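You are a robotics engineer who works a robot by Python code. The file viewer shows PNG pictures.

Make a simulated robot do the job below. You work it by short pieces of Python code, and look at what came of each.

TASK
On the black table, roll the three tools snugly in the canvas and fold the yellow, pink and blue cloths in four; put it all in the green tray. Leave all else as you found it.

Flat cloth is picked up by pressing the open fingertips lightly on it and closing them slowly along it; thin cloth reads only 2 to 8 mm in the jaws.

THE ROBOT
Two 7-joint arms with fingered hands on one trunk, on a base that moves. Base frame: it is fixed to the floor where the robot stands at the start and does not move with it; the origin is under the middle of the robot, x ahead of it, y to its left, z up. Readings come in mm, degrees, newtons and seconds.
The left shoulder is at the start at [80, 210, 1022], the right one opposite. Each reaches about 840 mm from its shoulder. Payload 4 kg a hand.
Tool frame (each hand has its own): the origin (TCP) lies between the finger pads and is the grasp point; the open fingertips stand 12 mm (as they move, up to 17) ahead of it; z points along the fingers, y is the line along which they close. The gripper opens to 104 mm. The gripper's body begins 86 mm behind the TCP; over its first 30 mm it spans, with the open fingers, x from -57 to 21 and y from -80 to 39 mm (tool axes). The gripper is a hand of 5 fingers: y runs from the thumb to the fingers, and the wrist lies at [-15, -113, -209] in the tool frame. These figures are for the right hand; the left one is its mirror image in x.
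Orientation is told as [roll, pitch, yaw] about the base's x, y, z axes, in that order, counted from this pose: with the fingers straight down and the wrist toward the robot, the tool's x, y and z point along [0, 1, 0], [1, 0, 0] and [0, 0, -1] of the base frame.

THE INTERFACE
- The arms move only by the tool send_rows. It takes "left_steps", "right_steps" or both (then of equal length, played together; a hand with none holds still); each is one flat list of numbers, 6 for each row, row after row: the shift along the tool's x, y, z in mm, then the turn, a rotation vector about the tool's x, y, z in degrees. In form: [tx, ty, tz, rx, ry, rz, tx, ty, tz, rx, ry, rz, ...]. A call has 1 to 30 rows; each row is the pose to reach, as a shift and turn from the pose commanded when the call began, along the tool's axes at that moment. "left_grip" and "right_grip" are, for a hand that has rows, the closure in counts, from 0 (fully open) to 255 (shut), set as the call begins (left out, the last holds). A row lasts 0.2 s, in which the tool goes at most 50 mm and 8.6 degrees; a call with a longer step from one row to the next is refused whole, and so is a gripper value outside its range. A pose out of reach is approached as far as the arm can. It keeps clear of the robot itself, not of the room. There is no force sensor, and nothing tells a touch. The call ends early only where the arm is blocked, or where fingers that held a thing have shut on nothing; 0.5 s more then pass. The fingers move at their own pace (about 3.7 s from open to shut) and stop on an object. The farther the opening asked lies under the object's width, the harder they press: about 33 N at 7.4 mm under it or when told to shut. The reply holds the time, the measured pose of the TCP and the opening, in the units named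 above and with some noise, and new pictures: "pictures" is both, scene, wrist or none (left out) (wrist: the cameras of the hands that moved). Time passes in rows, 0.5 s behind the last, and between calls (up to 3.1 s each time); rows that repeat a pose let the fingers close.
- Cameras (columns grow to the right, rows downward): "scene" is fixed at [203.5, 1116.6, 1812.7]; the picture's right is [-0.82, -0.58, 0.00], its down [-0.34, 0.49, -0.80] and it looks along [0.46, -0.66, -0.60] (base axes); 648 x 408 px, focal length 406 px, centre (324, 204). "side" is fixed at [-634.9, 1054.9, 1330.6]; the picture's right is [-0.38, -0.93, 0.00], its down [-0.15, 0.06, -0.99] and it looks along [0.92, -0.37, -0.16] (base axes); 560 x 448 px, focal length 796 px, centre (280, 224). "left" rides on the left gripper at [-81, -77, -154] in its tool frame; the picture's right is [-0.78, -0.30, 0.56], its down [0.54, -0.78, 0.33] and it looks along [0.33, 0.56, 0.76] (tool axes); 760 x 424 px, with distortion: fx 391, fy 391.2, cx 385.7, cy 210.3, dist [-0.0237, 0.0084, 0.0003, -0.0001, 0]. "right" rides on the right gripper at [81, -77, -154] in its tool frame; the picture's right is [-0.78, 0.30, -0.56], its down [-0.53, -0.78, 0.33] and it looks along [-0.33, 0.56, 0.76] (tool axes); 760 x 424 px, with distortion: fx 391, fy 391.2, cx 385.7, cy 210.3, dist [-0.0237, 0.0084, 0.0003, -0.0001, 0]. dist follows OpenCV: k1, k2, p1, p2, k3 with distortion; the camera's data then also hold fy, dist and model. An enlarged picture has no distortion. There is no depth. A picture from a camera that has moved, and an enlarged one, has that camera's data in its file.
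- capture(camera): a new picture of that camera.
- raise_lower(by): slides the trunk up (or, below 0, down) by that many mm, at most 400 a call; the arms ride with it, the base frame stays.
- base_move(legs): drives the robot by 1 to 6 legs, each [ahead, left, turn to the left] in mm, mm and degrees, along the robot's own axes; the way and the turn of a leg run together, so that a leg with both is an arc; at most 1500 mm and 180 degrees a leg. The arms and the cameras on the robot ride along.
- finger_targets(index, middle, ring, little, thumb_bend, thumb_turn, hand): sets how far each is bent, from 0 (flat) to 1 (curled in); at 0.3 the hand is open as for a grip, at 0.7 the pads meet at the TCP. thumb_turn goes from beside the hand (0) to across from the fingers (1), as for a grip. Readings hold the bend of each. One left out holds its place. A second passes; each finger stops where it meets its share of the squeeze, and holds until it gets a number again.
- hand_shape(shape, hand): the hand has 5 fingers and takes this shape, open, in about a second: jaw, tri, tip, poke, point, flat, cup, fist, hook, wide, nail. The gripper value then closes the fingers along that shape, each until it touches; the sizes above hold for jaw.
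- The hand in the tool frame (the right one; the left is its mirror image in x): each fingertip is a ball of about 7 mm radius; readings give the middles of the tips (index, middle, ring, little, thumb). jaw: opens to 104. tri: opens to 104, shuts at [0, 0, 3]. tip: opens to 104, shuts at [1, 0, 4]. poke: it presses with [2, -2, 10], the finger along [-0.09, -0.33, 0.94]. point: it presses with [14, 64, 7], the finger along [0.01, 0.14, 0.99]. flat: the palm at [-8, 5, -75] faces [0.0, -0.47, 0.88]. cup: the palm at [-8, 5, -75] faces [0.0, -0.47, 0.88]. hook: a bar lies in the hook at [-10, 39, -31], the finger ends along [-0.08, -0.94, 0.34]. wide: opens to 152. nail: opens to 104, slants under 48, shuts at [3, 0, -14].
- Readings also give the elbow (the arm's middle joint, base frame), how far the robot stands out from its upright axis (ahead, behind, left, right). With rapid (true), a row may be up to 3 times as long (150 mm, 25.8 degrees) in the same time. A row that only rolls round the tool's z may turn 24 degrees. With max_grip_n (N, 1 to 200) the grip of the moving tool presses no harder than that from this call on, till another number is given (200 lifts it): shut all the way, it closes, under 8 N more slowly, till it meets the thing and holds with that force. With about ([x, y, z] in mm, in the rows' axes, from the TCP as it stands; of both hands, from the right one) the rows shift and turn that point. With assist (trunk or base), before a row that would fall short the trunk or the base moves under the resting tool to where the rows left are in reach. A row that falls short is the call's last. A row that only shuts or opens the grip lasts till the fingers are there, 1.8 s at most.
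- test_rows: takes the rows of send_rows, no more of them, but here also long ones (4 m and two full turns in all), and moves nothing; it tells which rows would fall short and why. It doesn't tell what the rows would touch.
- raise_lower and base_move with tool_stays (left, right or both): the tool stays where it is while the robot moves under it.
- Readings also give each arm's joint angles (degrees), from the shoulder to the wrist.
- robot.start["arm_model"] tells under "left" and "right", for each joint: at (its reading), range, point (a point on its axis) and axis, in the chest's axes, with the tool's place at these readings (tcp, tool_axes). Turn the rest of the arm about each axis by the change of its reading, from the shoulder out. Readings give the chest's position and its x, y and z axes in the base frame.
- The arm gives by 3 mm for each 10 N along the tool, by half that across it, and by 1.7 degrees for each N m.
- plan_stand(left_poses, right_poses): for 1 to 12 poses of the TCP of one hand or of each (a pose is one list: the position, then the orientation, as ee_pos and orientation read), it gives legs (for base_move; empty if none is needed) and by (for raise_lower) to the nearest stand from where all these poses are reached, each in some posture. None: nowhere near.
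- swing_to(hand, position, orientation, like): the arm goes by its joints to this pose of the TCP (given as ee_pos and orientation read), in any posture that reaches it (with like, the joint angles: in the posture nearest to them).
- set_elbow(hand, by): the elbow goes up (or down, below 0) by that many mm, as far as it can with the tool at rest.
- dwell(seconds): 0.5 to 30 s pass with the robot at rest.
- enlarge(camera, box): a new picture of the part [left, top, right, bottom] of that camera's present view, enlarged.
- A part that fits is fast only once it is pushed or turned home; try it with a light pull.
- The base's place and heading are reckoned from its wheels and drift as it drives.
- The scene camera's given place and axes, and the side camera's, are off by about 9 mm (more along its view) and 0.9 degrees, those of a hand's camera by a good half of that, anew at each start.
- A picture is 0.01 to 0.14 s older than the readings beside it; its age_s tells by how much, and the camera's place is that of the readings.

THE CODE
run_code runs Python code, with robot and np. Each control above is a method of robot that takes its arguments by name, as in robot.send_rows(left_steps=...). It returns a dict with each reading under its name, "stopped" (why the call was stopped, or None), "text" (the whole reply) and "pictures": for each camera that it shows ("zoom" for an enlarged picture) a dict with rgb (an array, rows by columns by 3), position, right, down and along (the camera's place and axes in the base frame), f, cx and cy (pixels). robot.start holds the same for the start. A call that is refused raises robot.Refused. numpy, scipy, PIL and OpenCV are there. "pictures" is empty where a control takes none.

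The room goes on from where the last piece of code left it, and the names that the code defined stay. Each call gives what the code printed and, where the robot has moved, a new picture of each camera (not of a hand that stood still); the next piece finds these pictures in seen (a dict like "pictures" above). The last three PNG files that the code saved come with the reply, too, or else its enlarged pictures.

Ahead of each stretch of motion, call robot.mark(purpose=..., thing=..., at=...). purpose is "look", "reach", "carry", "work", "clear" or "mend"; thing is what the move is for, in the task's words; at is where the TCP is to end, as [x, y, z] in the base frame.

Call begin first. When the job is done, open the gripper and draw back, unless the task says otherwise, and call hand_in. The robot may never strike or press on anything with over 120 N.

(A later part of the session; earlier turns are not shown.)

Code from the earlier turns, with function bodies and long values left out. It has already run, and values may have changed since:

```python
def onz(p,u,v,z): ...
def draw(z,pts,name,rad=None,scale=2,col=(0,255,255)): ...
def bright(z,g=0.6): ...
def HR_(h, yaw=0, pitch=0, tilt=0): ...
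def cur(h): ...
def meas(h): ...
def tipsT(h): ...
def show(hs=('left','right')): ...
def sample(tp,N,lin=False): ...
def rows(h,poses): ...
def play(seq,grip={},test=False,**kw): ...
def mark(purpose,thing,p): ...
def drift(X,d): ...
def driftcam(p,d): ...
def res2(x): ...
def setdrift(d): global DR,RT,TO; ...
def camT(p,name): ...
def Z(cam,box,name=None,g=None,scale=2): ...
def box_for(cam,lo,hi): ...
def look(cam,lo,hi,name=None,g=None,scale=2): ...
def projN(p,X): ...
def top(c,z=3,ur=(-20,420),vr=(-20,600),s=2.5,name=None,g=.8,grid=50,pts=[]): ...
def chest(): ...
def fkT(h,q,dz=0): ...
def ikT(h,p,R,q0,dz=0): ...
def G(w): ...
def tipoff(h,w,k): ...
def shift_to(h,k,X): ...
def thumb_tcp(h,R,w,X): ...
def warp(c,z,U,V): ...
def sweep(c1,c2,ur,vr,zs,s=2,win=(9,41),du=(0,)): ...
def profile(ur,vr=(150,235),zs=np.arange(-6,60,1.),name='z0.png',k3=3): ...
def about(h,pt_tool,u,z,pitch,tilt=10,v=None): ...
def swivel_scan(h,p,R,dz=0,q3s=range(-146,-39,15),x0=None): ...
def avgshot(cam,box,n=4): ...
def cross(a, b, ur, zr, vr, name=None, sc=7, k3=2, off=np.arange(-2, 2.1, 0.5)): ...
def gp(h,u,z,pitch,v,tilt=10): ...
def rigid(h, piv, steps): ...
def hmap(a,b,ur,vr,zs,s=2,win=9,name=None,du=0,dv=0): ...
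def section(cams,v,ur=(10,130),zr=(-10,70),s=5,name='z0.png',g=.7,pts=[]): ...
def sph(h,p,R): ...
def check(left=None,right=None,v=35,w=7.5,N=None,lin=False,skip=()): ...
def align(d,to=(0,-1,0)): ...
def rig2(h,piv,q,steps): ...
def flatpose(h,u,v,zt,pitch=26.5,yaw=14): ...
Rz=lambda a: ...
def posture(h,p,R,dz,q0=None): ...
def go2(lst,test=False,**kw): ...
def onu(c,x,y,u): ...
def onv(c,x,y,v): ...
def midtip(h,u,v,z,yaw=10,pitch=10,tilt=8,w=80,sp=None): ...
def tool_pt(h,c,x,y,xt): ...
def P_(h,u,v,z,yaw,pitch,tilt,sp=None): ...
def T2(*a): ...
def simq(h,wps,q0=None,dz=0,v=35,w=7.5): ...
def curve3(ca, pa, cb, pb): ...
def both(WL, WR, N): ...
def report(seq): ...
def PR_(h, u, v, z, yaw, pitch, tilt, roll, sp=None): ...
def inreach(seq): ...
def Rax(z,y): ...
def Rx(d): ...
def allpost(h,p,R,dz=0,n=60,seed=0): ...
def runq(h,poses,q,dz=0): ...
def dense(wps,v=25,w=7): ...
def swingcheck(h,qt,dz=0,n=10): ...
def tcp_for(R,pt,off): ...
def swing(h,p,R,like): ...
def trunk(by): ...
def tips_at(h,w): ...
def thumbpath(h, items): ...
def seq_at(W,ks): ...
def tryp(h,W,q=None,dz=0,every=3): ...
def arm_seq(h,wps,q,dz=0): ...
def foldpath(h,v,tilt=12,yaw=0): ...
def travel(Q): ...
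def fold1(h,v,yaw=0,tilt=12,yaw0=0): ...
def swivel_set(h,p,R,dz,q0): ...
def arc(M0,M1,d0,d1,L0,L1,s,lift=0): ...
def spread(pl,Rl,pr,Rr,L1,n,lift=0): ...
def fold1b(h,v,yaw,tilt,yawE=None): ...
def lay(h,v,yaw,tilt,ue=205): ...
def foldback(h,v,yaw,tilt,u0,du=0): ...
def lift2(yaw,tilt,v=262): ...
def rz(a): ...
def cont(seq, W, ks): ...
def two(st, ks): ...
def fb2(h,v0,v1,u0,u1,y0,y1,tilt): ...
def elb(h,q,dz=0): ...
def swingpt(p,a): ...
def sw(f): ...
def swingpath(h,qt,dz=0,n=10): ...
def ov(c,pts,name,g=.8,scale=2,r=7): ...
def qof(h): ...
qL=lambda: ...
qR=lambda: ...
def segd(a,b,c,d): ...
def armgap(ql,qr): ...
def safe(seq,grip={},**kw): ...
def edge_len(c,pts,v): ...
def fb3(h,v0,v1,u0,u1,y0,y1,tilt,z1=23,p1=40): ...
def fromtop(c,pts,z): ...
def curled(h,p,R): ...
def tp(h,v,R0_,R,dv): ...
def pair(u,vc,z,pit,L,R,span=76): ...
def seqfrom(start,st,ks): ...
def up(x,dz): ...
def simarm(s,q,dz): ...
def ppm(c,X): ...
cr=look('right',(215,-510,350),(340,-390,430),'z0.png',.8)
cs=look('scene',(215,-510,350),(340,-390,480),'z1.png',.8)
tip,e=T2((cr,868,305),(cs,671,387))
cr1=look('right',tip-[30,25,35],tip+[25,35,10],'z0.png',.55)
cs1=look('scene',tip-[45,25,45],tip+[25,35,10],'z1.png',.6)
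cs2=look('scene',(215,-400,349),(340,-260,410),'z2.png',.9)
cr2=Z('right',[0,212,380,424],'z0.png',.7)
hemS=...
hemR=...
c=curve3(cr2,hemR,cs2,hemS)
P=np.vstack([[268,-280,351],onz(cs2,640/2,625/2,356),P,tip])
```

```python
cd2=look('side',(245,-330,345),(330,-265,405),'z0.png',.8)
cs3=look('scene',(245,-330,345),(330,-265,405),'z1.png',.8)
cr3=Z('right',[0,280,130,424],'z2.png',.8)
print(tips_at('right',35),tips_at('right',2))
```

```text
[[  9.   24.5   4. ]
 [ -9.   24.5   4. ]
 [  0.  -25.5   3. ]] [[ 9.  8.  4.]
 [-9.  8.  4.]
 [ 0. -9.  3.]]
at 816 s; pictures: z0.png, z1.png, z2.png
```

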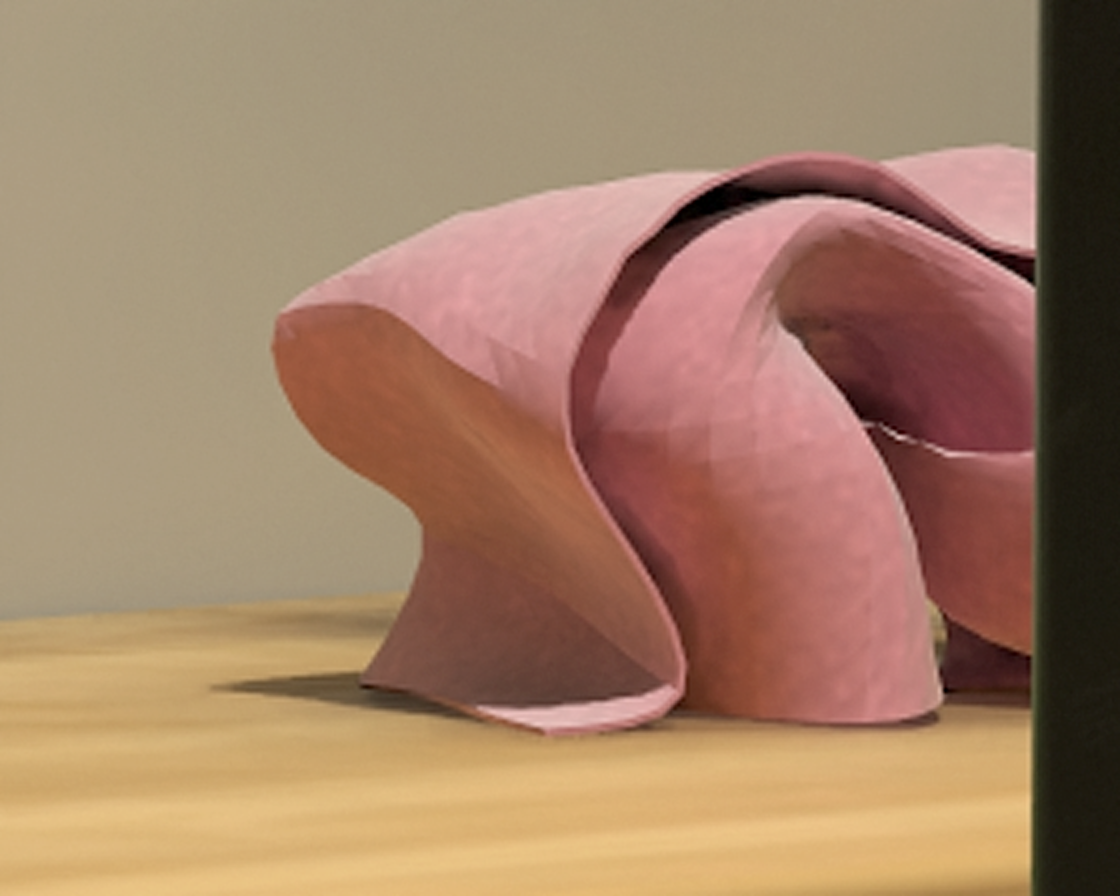

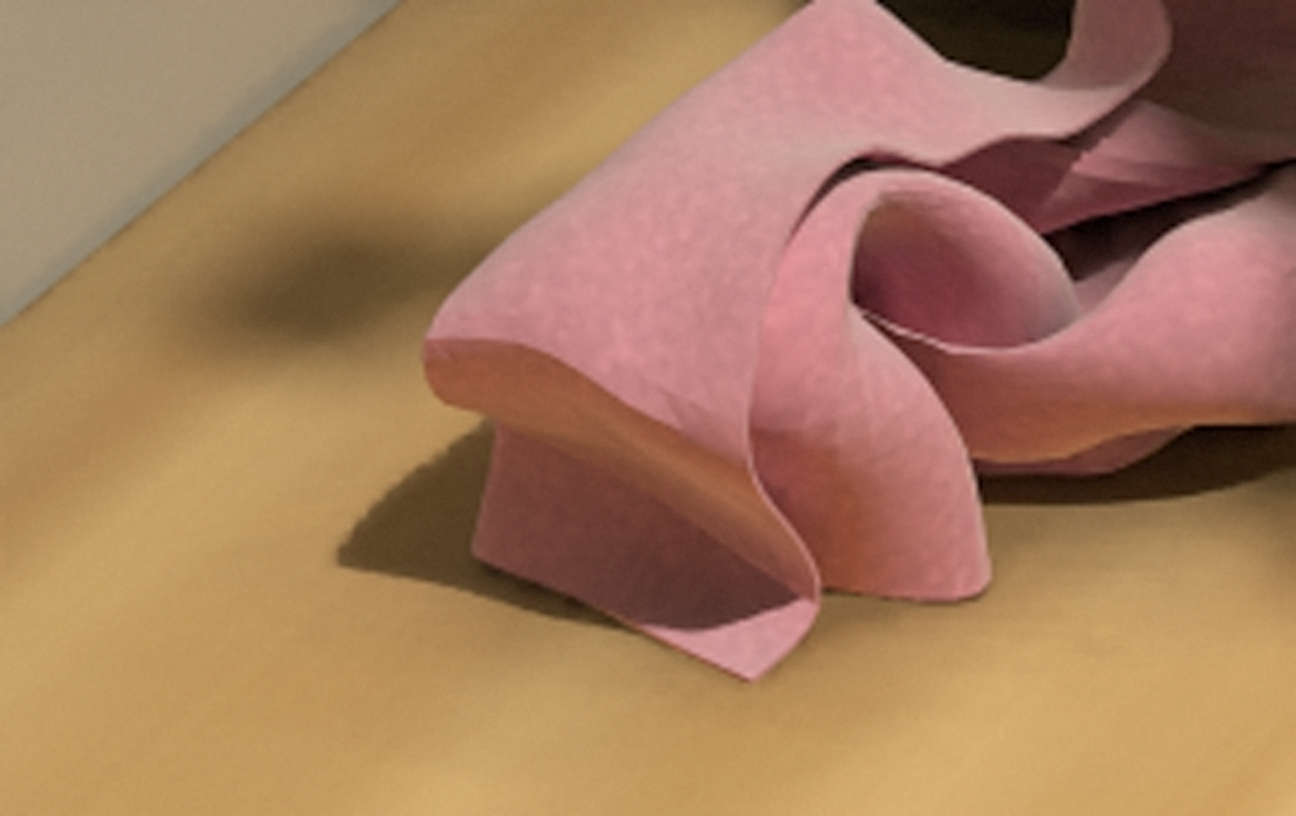

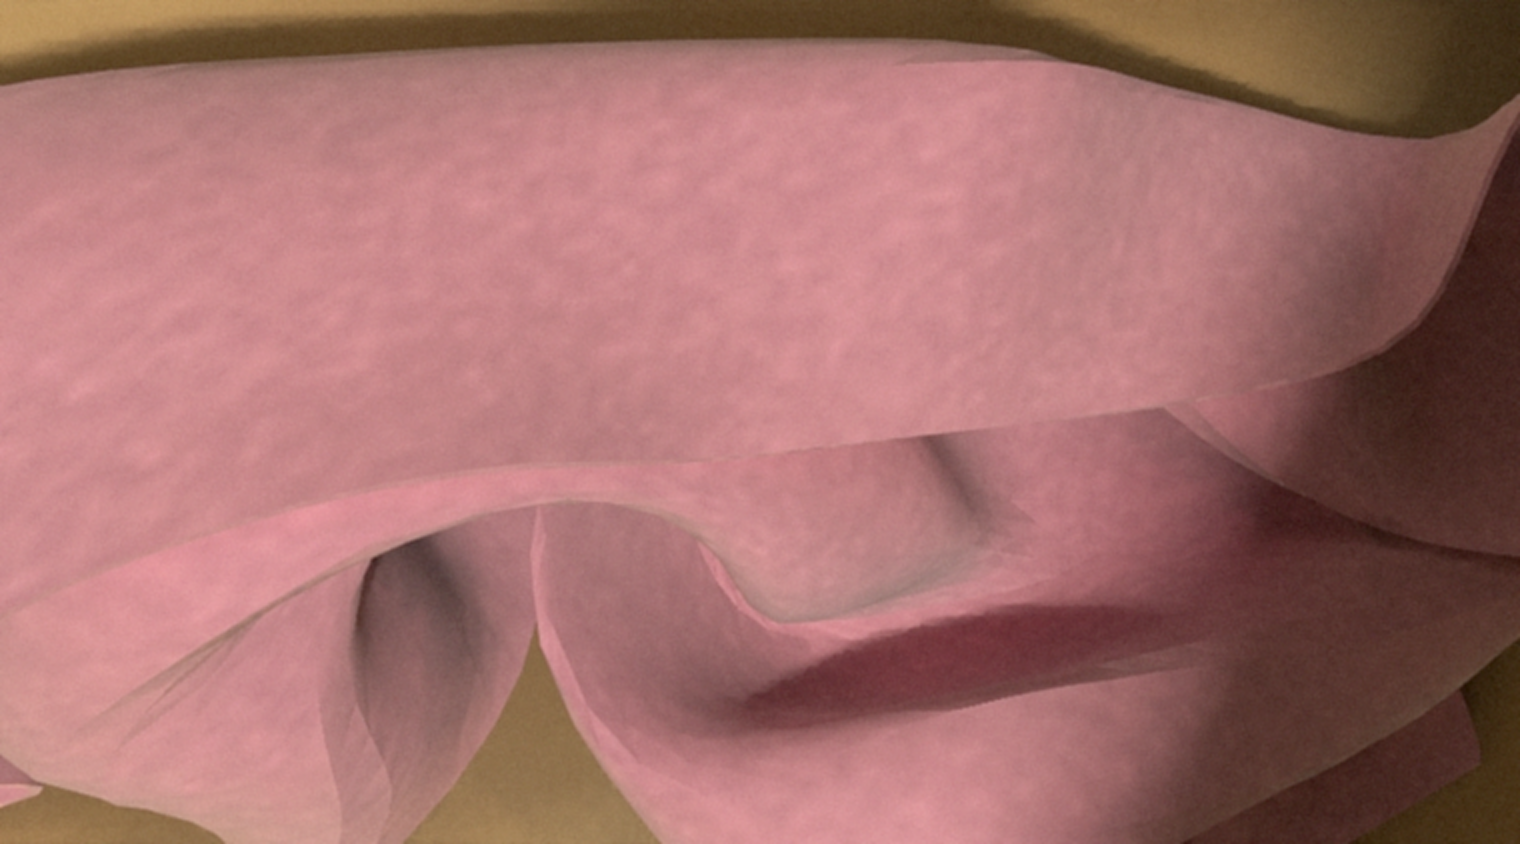

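```python
for n,a,b in [('corner',(546,733),(751,681)),('hem far end',(361,685),(473,553)),('overhang tip',(276,325),(426,342)),('bend',(683,690),(818,605)),('waist',(570,440),(749,462)),('tube foot',(940,705),(989,585))]:
    print(n,T2((cd2,*a),(cs3,*b)))
c=curve3(cd2,[(546,733),(620,728),(683,690),(660,595),(610,515),(572,445),(575,365),(625,262),(700,190),(800,155),(900,175),(1000,248)],cs3,[(751,681),(790,648),(818,605),(810,555),(775,505),(750,465),(752,395),(765,300),(790,235),(830,180),(870,152),(920,162),(950,163),(1000,140),(1060,137)])
for x in c:print(x)
P=np.array([x[:3] for x in c]);print(np.cumsum(np.linalg.norm(np.diff(P,axis=0),axis=1)).round())
```

```text
corner (array([ 268.6, -281. ,  349.8]), [0.1, 0.1])
hem far end (array([ 314. , -296.4,  350.1]), [0.1, 0.1])
overhang tip (array([ 309.6, -282.2,  385.4]), [0.3, 0.3])
bend (array([ 267.2, -296.2,  352.9]), [0.1, 0.1])
waist (array([ 268.5, -283.8,  377.1]), [0.4, 0.4])
tube foot (array([ 252.7, -314.1,  350.9]), [1.2, 1.2])
[268.6, -281.0, 349.8, 0.1]
[268.2, -289.6, 349.8, 0.0]
[267.4, -296.5, 352.9, 0.0]
[265.5, -291.9, 362.2, 0.0]
[264.1, -284.6, 370.1, 0.0]
[264.8, -280.5, 376.8, 0.0]
[266.6, -282.2, 383.9, 0.1]
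[268.7, -290.2, 393.1, 0.1]
[269.5, -299.9, 399.2, 0.0]
[268.9, -311.4, 402.0, 0.1]
[266.6, -321.9, 399.8, 0.0]
[269.1, -336.6, 392.2, 0.0]
[  9.  16.  27.  38.  45.  53.  65.  77.  89. 100. 116.]
at 816 s; pictures: none, as the robot has not moved
```

```python
for n,a,b in [('blue crease end',(830,125),(478,315)),('blue crease mid',(620,110),(330,430)),('blue lobe tip',(1305,415),(1012,248)),('blue lobe left',(1150,165),(735,245)),('blue low tip',(330,148),(125,655)),('pink back',(1075,660),(1045,450)),('pink back top',(990,565),(870,366))]:
    print(n,T2((cr1,*a),(cs1,*b)))
print('blue hem',curve3(cr1,[(430,200),(530,248),(620,272),(695,292)],cs1,[(125,655),(200,610),(260,550),(310,530),(360,515),(420,500)]))
print('blue ridge',curve3(cr1,[(890,325),(960,272),(1050,215),(1140,155),(1200,110)],cs1,[(660,400),(690,290),(705,200),(715,100),(700,0)]))
print('lobe',T2((cr,665,670),(cs,785,632)),T2((cr,680,480),(cs,690,565)),T2((cr,820,690),(cs,875,610)))
```

```text
blue crease end (array([ 314.4, -496.3,  383.7]), [0.7, 0.7])
blue crease mid (array([ 323.6, -476. ,  375.9]), [0.2, 0.2])
blue lobe tip (array([ 271.3, -554.7,  376.2]), [0.5, 0.5])
blue lobe left (array([ 309.1, -555.6,  369.9]), [0.9, 0.9])
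blue low tip (array([ 337. , -453.6,  353.8]), [3.0, 3.0])
pink back (array([ 251.3, -512.7,  369.9]), [3.1, 3.1])
pink back top (array([ 260.8, -488.9,  389.2]), [1.2, 1.2])
blue hem [[317.4, -451.5, 373.2, 0.0], [309.8, -459.8, 374.8, 0.0], [307.8, -470.6, 372.0, 1.3], [308.7, -480.1, 368.1, 4.8]]
blue ridge [[293.3, -500.8, 374.7, 0.7], [301.6, -520.6, 366.5, 0.0], [305.6, -535.2, 369.6, 0.0], [309.2, -548.3, 375.3, 0.0], [312.3, -557.8, 379.2, 0.0]]
lobe (array([ 239. , -426.3,  374.8]), [1.3, 1.3]) (array([ 267.6, -436.1,  382.2]), [1.5, 1.5]) (array([ 227.9, -455.6,  370.1]), [0.2, 0.2])
at 816 s; pictures: none, as the robot has not moved
```

```python
dg=np.array([-0.27,0.44,-0.856]);nn=np.array([-0.58,0.64,0.51]);pin=tip+25*dg
for a in[(-48,2,6),(-48,2,-10),(-48,2,-19),(-48,6,-15),(-42,4,-15),(-48,-4,-15)]:
    R=HR_('right',*a);p=pin-3.5*R[:,2]+3*R[:,1]
    m=arm_seq('right',[cur('right'),(p-30*R[:,2],R),(p,R)],qR(),0)
    print(a,p.round(1),'diag in tool',(R.T@dg).round(2),'n',(R.T@nn).round(2),'tip',(R.T@(tip-p)).round(1),m[0],m[1])
```

```text
(-48, 2, 6) [ 278.9 -458.1  393.2] diag in tool [ 0.  -0.5  0.8] n [ 0.1 -0.8 -0.5] tip [ -0.1  10.4 -17.6] (22, np.float64(0.0), 529, 10) [ 37.  78.  23.  24. -19. -61.   3.]
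(-48, 2, -10) [ 279.6 -457.4  393.1] diag in tool [ 0.2 -0.5  0.8] n [-0.1 -0.8 -0.5] tip [ -5.9  10.4 -16.7] (13, np.float64(0.0), 529, 13) [ 34.  82.  13.  17. -30. -61.  10.]
(-48, 2, -19) [ 280.  -457.1  393. ] diag in tool [ 0.4 -0.5  0.8] n [-0.2 -0.8 -0.5] tip [ -9.   10.4 -15.5] (2, np.float64(0.1), 527, 14) [ 33.  85.   8.   7. -36. -60.  16.]
(-48, 6, -15) [ 279.7 -457.   393.3] diag in tool [ 0.3 -0.6  0.8] n [-0.2 -0.8 -0.6] tip [ -7.4  11.9 -15.2] (21, np.float64(0.0), 526, 10) [ 32.  77.  11.  24. -34. -61.  12.]
(-42, 4, -15) [ 279.9 -456.9  393.2] diag in tool [ 0.3 -0.6  0.8] n [-0.1 -0.8 -0.6] tip [ -8.8  10.8 -15.3] (21, np.float64(0.0), 527, 10) [ 33.  77.  12.  24. -30. -61.   3.]
(-48, -4, -15) [ 280.1 -457.5  392.8] diag in tool [ 0.3 -0.5  0.8] n [-0.1 -0.9 -0.4] tip [ -8.    8.2 -17.4] (2, np.float64(13.3), 531, 18) [ 35.  88.   9.   4. -30. -61.  13.]
at 816 s; pictures: none, as the robot has not moved
```

```python
Rg=HR_('right',-44,6,-17);pg=pin-3.5*Rg[:,2]+4.5*Rg[:,1]
s=seq_at({'right':[(pg-48*Rg[:,2]+2*Rg[:,1],Rg),(pg-17*Rg[:,2]+Rg[:,1],Rg)]},[5,9])
print(simarm(s,{'right':qR()},0),pg)
mark('reach','pink cloth: its raised corner',pg)
safe(s,{'right':G(32)},max_grip_n=20);show(['right']);print(tipsT('right')[[0,1,4]].round(1))
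cr=look('right',pin-[40,40,35],pin+[40,40,40],'z0.png',.6)
cs=look('scene',pin-[40,40,35],pin+[40,40,40],'z1.png',.6)
```

```text
right (21, np.float64(0.0), 525, 7) [ 32.  78.  11.  25. -33. -62.   7.] [ -13. -155.  518.]
{'right': array([ 31.5,  77.8,  10.8,  25.1, -32.9, -61.7,   6.7])} [ 280.9 -457.8  393.4]
right t 817.8 pos [ 284.4 -456.3  408.3] err [ 0.5 -2.6 -1.4] rot err [-0.1 -0.1 -0.2] open 31.8 elbow [ -14. -154.  520.] q [ 32.  78.  11.  24. -33. -61.   7.]
[[ 306.9 -467.6  404.9]
 [ 294.6 -480.4  410.2]
 [ 266.5 -440.7  402.6]]
at 818 s; pictures: scene, right, side, z0.png, z1.png
```

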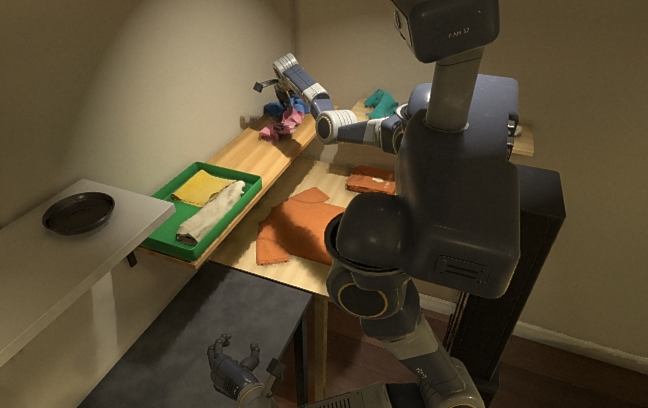

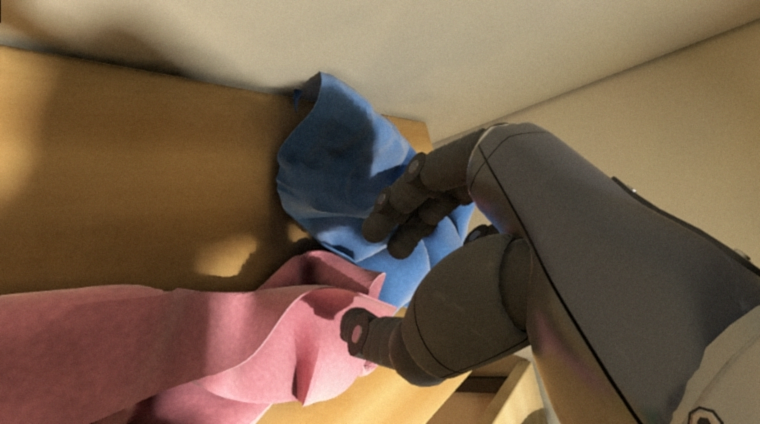

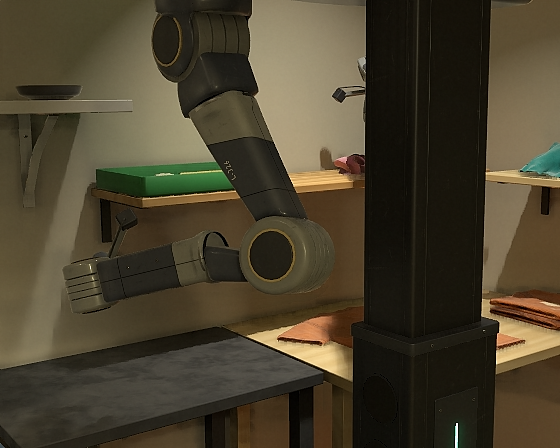

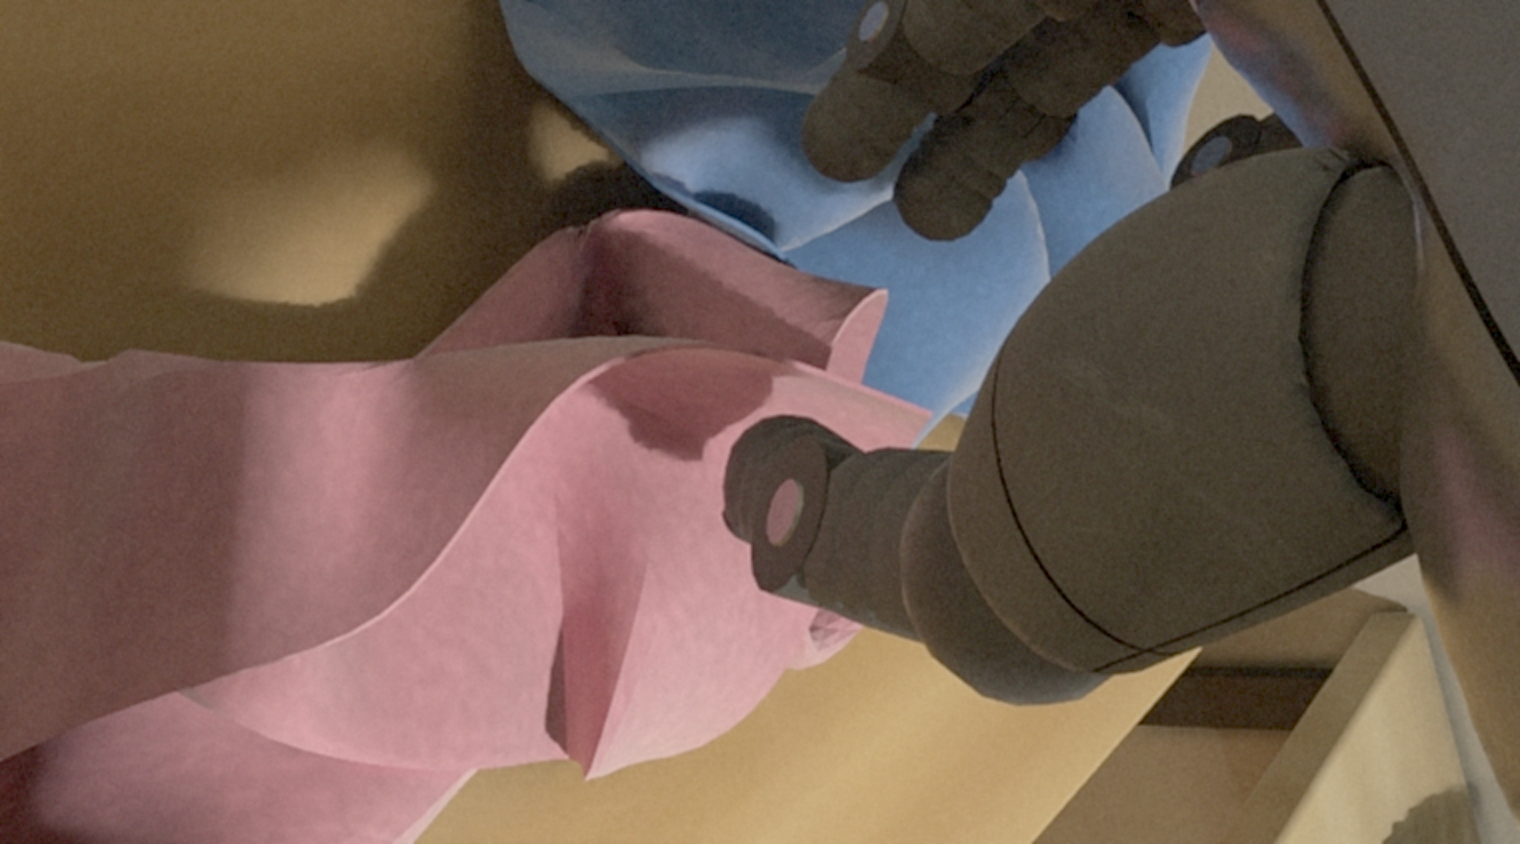

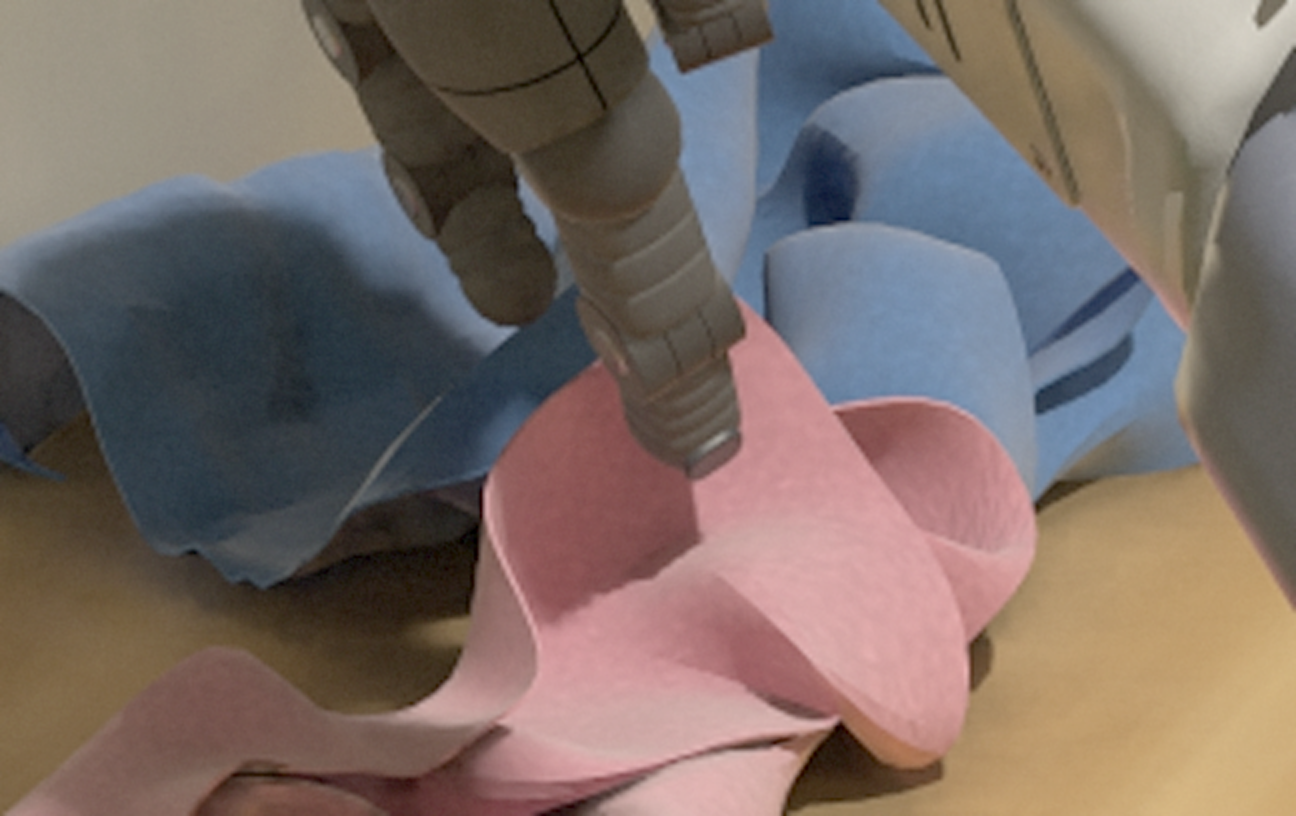

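```python
print('hem',curve3(cr,[(380,615),(440,560),(500,470),(560,400),(600,368),(650,350),(720,350),(780,363),(850,385),(930,412)],cs,[(500,722),(535,670),(520,600),(490,530),(487,480),(530,415),(600,362),(660,325),(735,295)]))
print('tip',T2((cr,930,412),(cs,735,297)))
print('back',T2((cr,885,292),(cs,900,400)),T2((cr,590,778),(cs,835,715)))
cr1=Z('right',[350,255,420,325],'z0.png',.7)
draw(bright(cs,.6),[tip,pin],'z1.png',scale=2)
draw(bright(cr,.6),[tip,pin],'z2.png',scale=2)
```

```text
hem [[268.9, -396.1, 382.8, 0.0], [272.9, -400.2, 389.0, 0.0], [279.8, -407.8, 392.0, 0.0], [284.7, -416.8, 393.4, 0.0], [286.6, -422.9, 394.2, 0.0], [286.8, -429.7, 395.7, 0.1], [284.3, -437.6, 399.2, 0.1], [280.5, -444.3, 402.3, 0.1], [274.8, -453.0, 405.4, 0.0], [267.9, -463.4, 407.7, 1.1]]
tip (array([ 267.9, -463.5,  407.5]), [1.2, 1.2])
back (array([ 276. , -529.8,  360. ]), [2.9, 2.9]) (array([ 236. , -426.7,  366.9]), [2.3, 2.3])
at 818 s; pictures: z0.png, z1.png, z2.png
```

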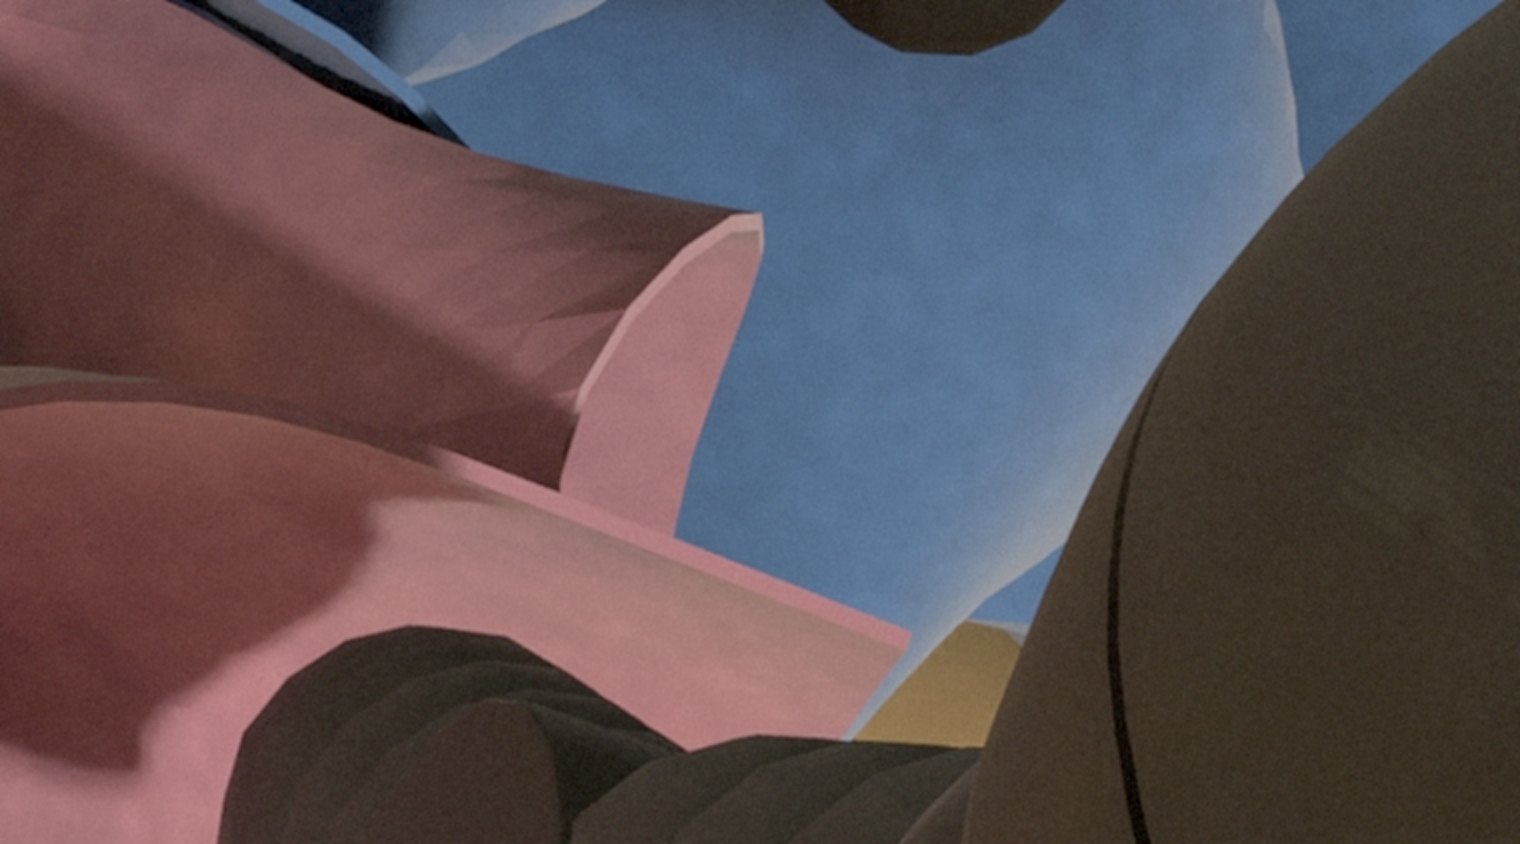

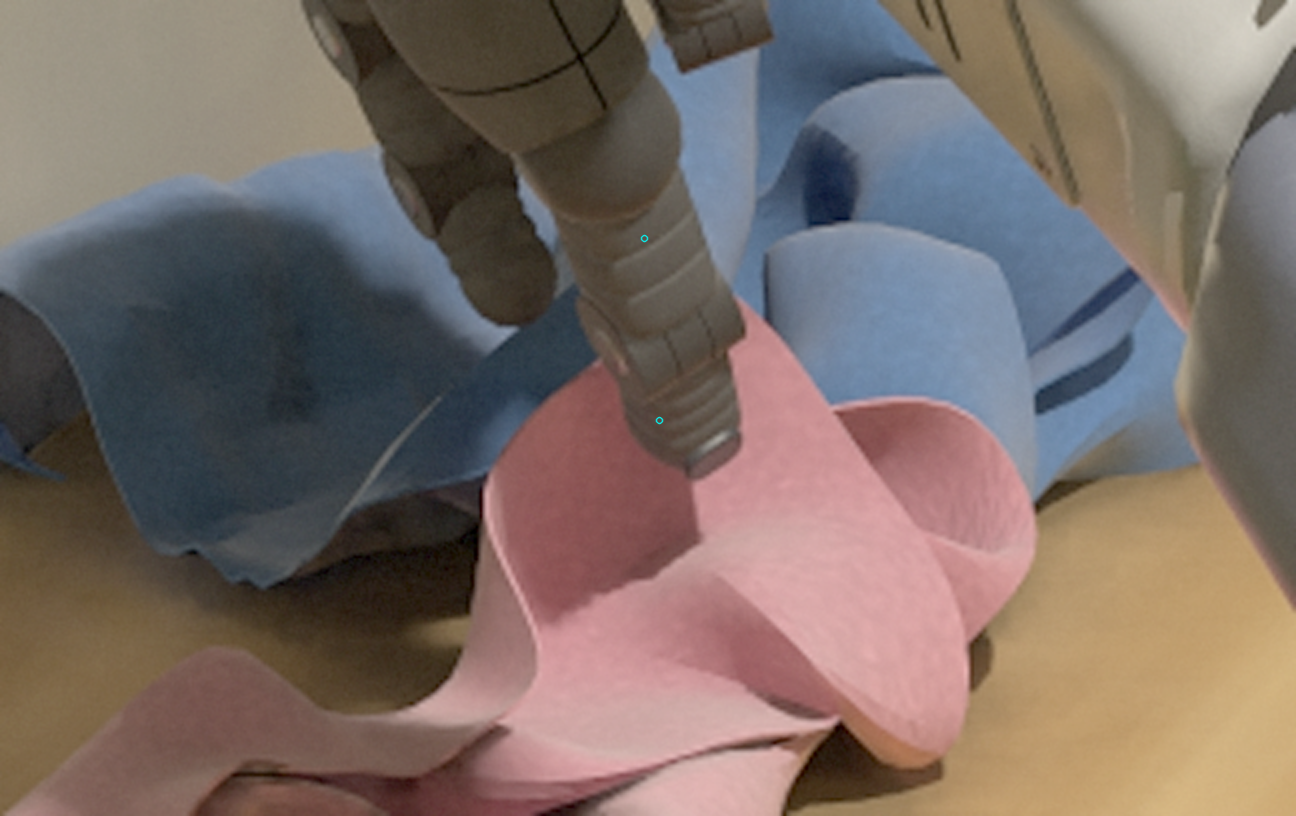

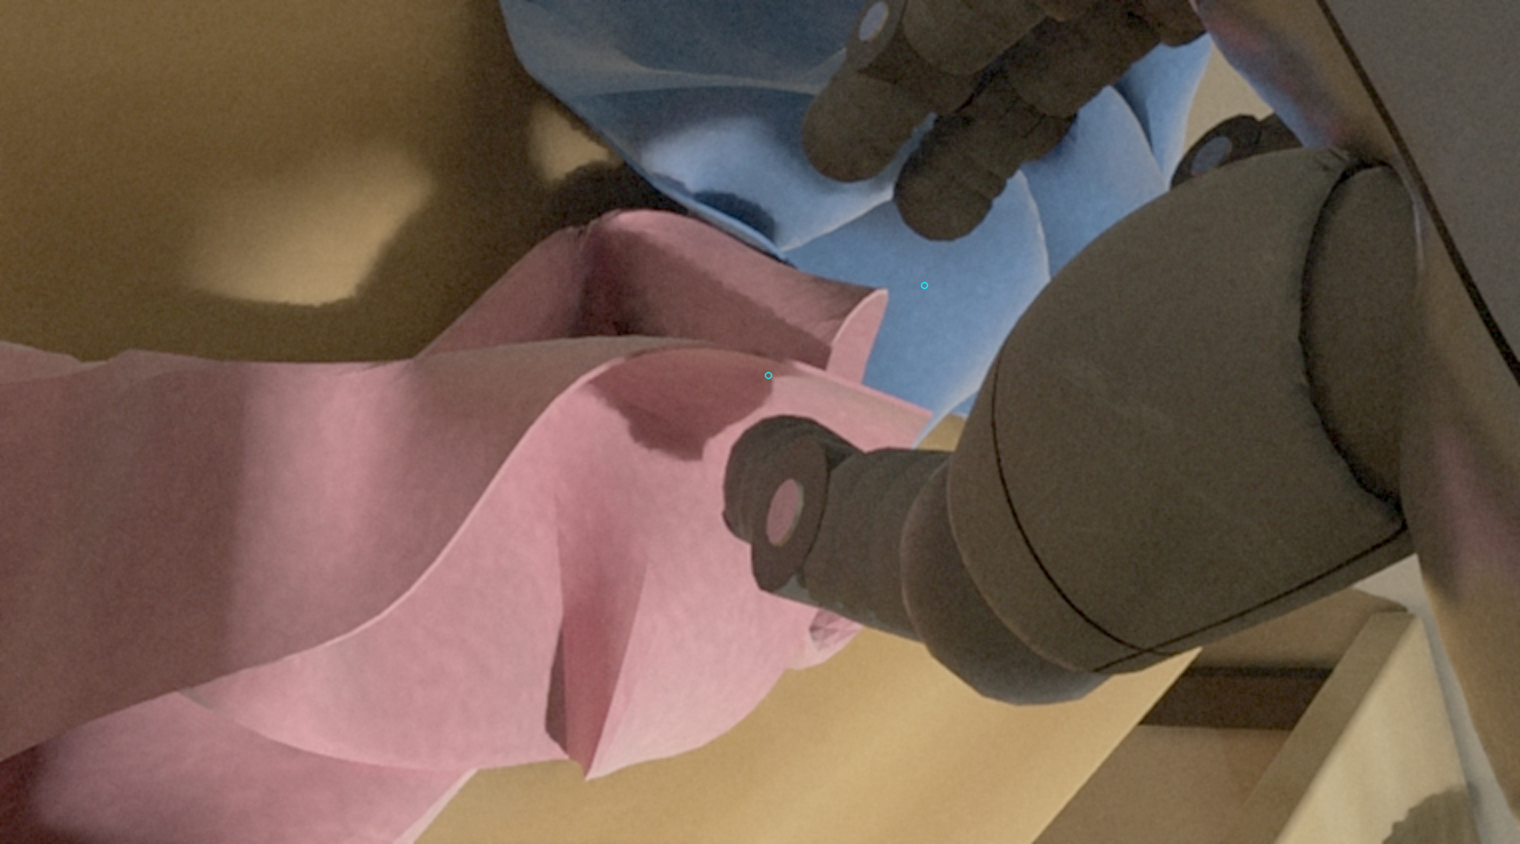

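```python
polyR=[(722,285),(745,305),(790,350),(835,412),(890,490),(945,575),(968,640),(965,720),(945,755),(915,765),(840,720)]
print(curve3(cr1,[(908,640),(880,688),(847,738)],cs,polyR))
print(curve3(cr,[(790,668),(760,705),(700,745),(640,765)],cs,polyR))
tip2=np.array([268.6,-462.5,408.3])
Ld=np.array([16,25,-9.]);Ld/=np.linalg.norm(Ld)
p,R=meas('right')
print(R.T@(tip2-p),R.T@Ld)
```

```text
[[268.0, -459.4, 410.7, 1.0], [266.9, -456.5, 411.5, 0.5], [265.7, -453.8, 412.1, 0.0]]
[[238.0, -452.8, 383.1, 0.0], [232.7, -452.9, 375.7, 0.0], [228.1, -450.2, 364.8, 0.0], [227.1, -445.8, 356.8, 0.1]]
[-15.   -7.    3.8] [ 1.  -0.2 -0. ]
at 818 s; pictures: none, as the robot has not moved
```

```python
p0,R=cur('right')
s=seq_at({'right':[(p0+R@[2,-10,6],R),(p0+R@[3,-19,14.5],R)]},[2,5])
mark('reach','pink cloth: its raised corner',s['right'][-1][0])
safe(s)
play({'right':[cur('right')]},{'right':255},max_grip_n=20)
show(['right']);print(tipsT('right')[[0,1,4]].round(1))
p=meas('right')[0]
cr=look('right',p-[35,35,30],p+[35,35,30],'z0.png',.6)
cs=look('scene',p-[40,40,35],p+[40,40,40],'z1.png',.6)
```

```text
right t 822.0 pos [ 270.1 -445.   393. ] err [-0.3 -2.3 -0. ] rot err [-0.1 -0.1 -0.2] open 0.0 elbow [ -21. -142.  487.] q [ 31.  71.  12.  35. -32. -64.   4.]
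[[ 277.7 -441.1  386.5]
 [ 264.7 -454.4  392.3]
 [ 263.  -441.9  389.9]]
at 822 s; pictures: scene, right, side, z0.png, z1.png
```

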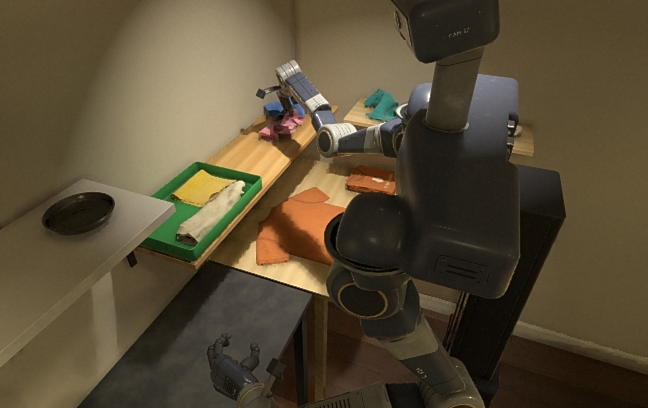

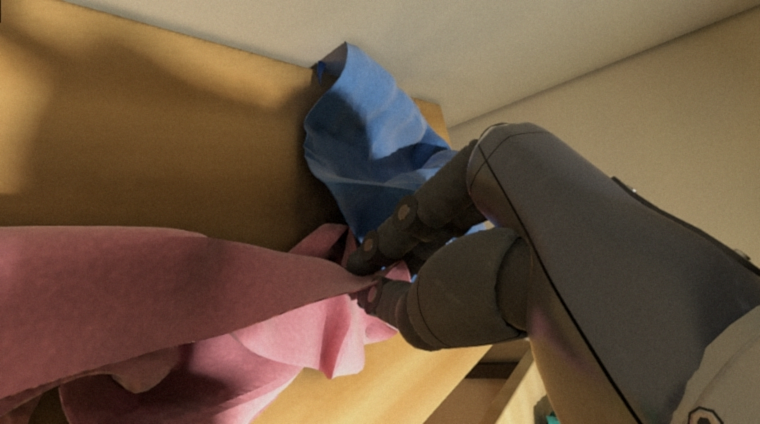

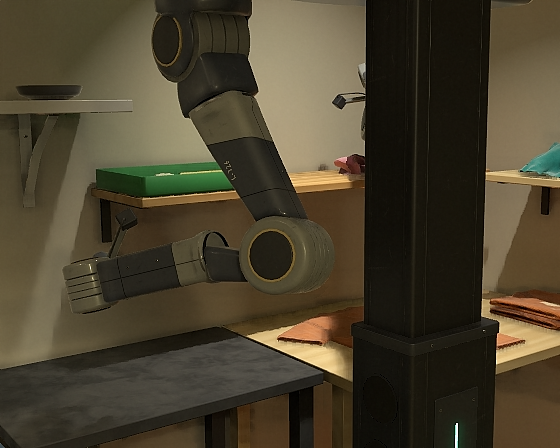

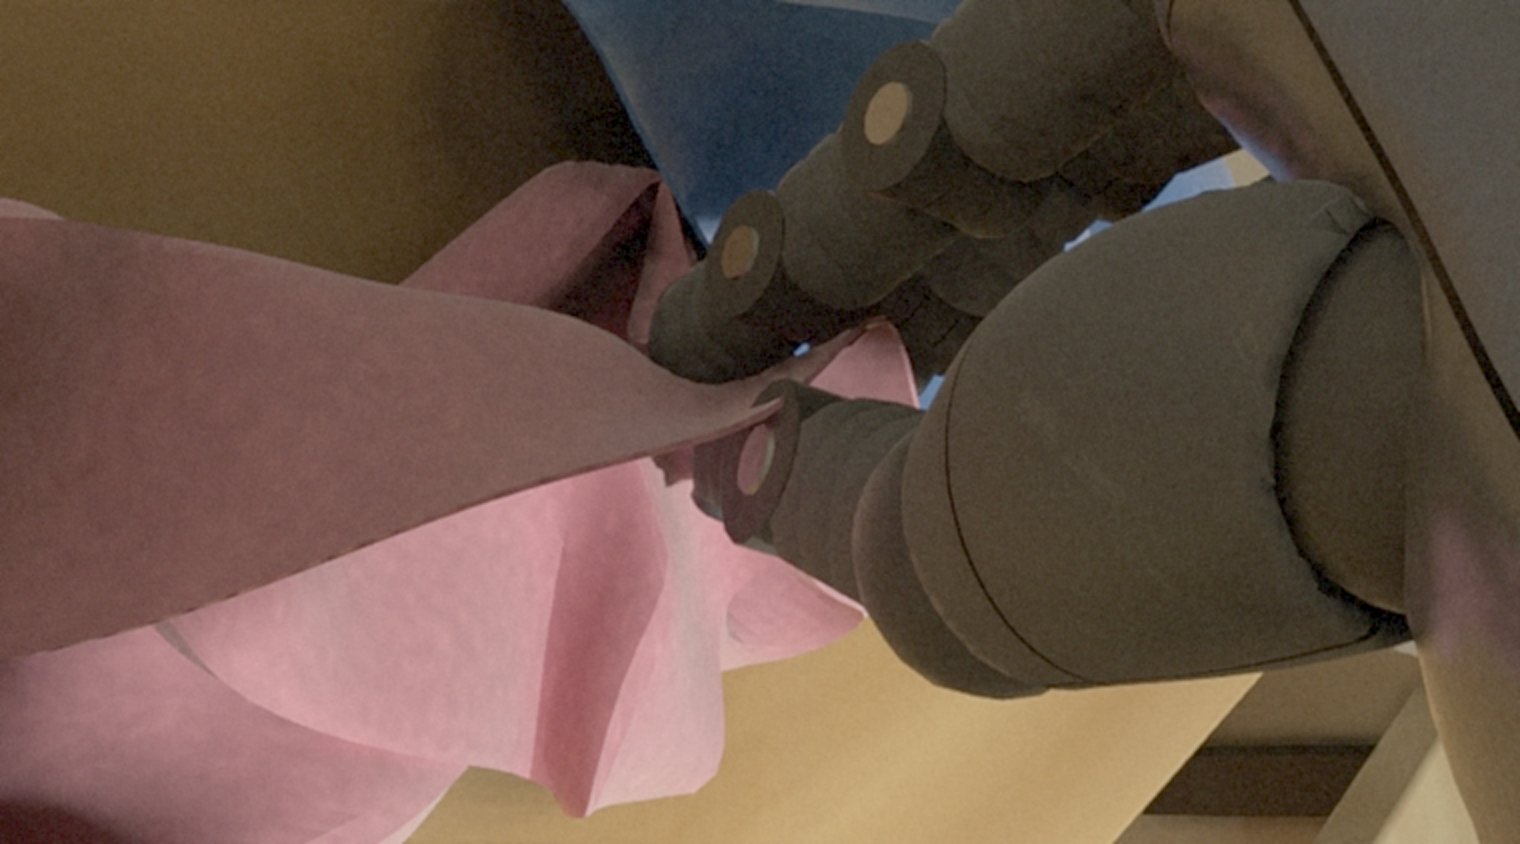

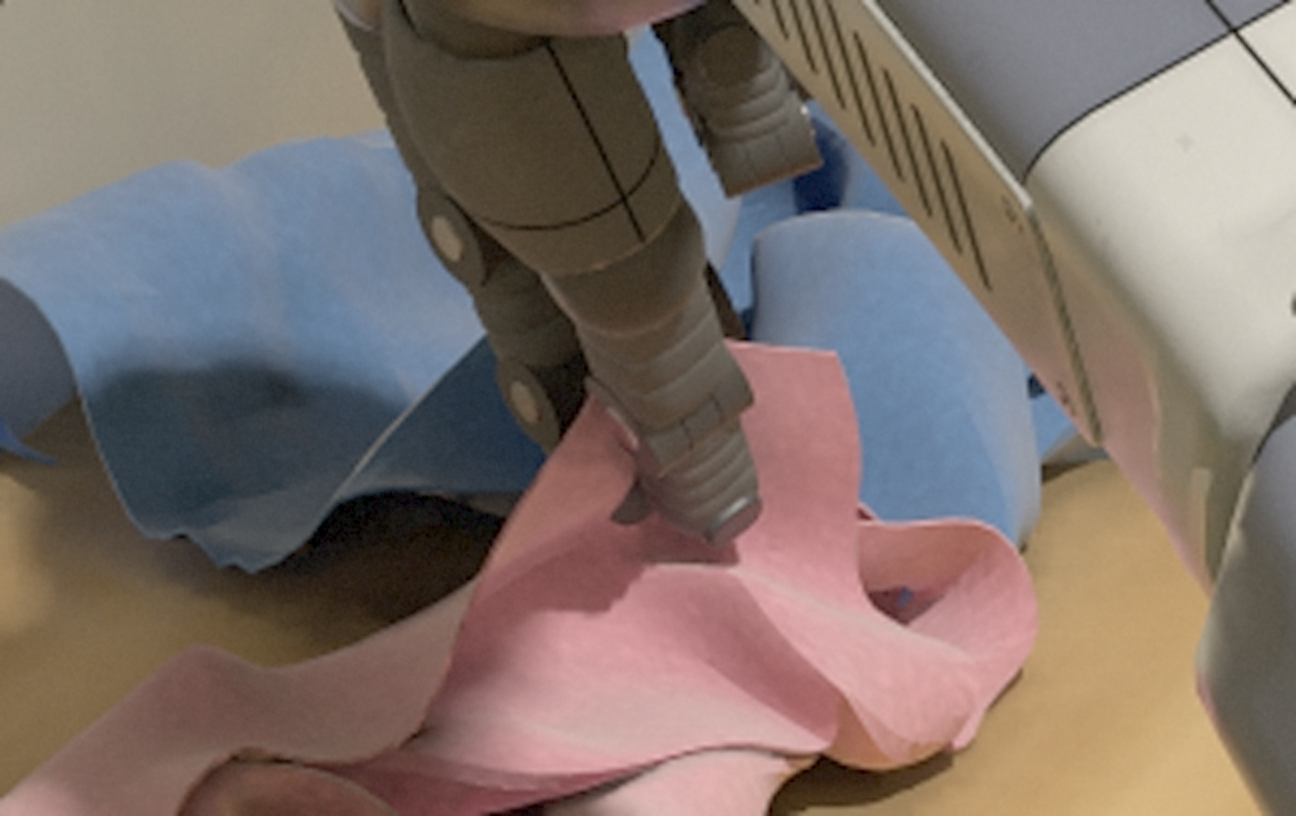

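```python
def trial(W,ks,h='right'):
    s=seq_at({h:W},ks);full={h:s[h],('left' if h=='right' else 'right'):[cur('left' if h=='right' else 'right')]*len(s[h])}
    m=runq(h,s[h],qR() if h=='right' else qL(),0);print(m[:4],[m[4][k-1].round().tolist() for k in ks]);report(full)
    print('max step',np.linalg.norm(np.diff([cur(h)[0]]+[p for p,R in s[h]],axis=0),axis=1).max().round());return s
for last in[(95,60,388,-48,14,-41),(95,40,388,-45,14,-38),(85,90,388,-40,14,-38)]:
    W=[P_('right',*x) for x in[(258,-425,465,-44,14,-17),(205,-365,575,-42,32,-18),(105,-270,595,-42,36,-22),(75,-110,510,-44,26,-32),last]]
    s=trial(W,[5,10,15,21,29]);print(inreach(s))
```

```text
(2, np.float64(0.0), 307, 8) [[27.0, 67.0, 11.0, 54.0, -32.0, -71.0, 1.0], [22.0, 59.0, 8.0, 88.0, -32.0, -77.0, -4.0], [15.0, 50.0, 1.0, 117.0, -43.0, -94.0, -10.0], [-11.0, 38.0, -10.0, 114.0, -77.0, -113.0, -0.0], [-57.0, 46.0, 34.0, 77.0, -97.0, -113.0, 27.0]]
rows 29 span 360 874 {'rtray': (19, 28, 0), 'rupper': (43, 28, 3)}
max step 34.0
True
(2, np.float64(0.0), 308, 8) [[27.0, 67.0, 11.0, 54.0, -32.0, -71.0, 1.0], [22.0, 59.0, 8.0, 88.0, -32.0, -77.0, -4.0], [15.0, 50.0, 1.0, 117.0, -43.0, -94.0, -10.0], [-11.0, 38.0, -10.0, 114.0, -77.0, -113.0, -0.0], [-53.0, 40.0, 26.0, 85.0, -89.0, -113.0, 24.0]]
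rows 29 span 378 874 {'rtray': (29, 28, 0)}
max step 34.0
True
(2, np.float64(0.0), 287, 9) [[27.0, 67.0, 11.0, 54.0, -32.0, -71.0, 1.0], [22.0, 59.0, 8.0, 88.0, -32.0, -77.0, -4.0], [15.0, 50.0, 1.0, 117.0, -43.0, -94.0, -10.0], [-11.0, 38.0, -10.0, 114.0, -77.0, -113.0, -0.0], [-62.0, 42.0, 29.0, 82.0, -92.0, -113.0, 26.0]]
rows 29 span 332 874 {'rtray': (41, 28, 9)}
max step 34.0
True
at 822 s; pictures: scene, side
```

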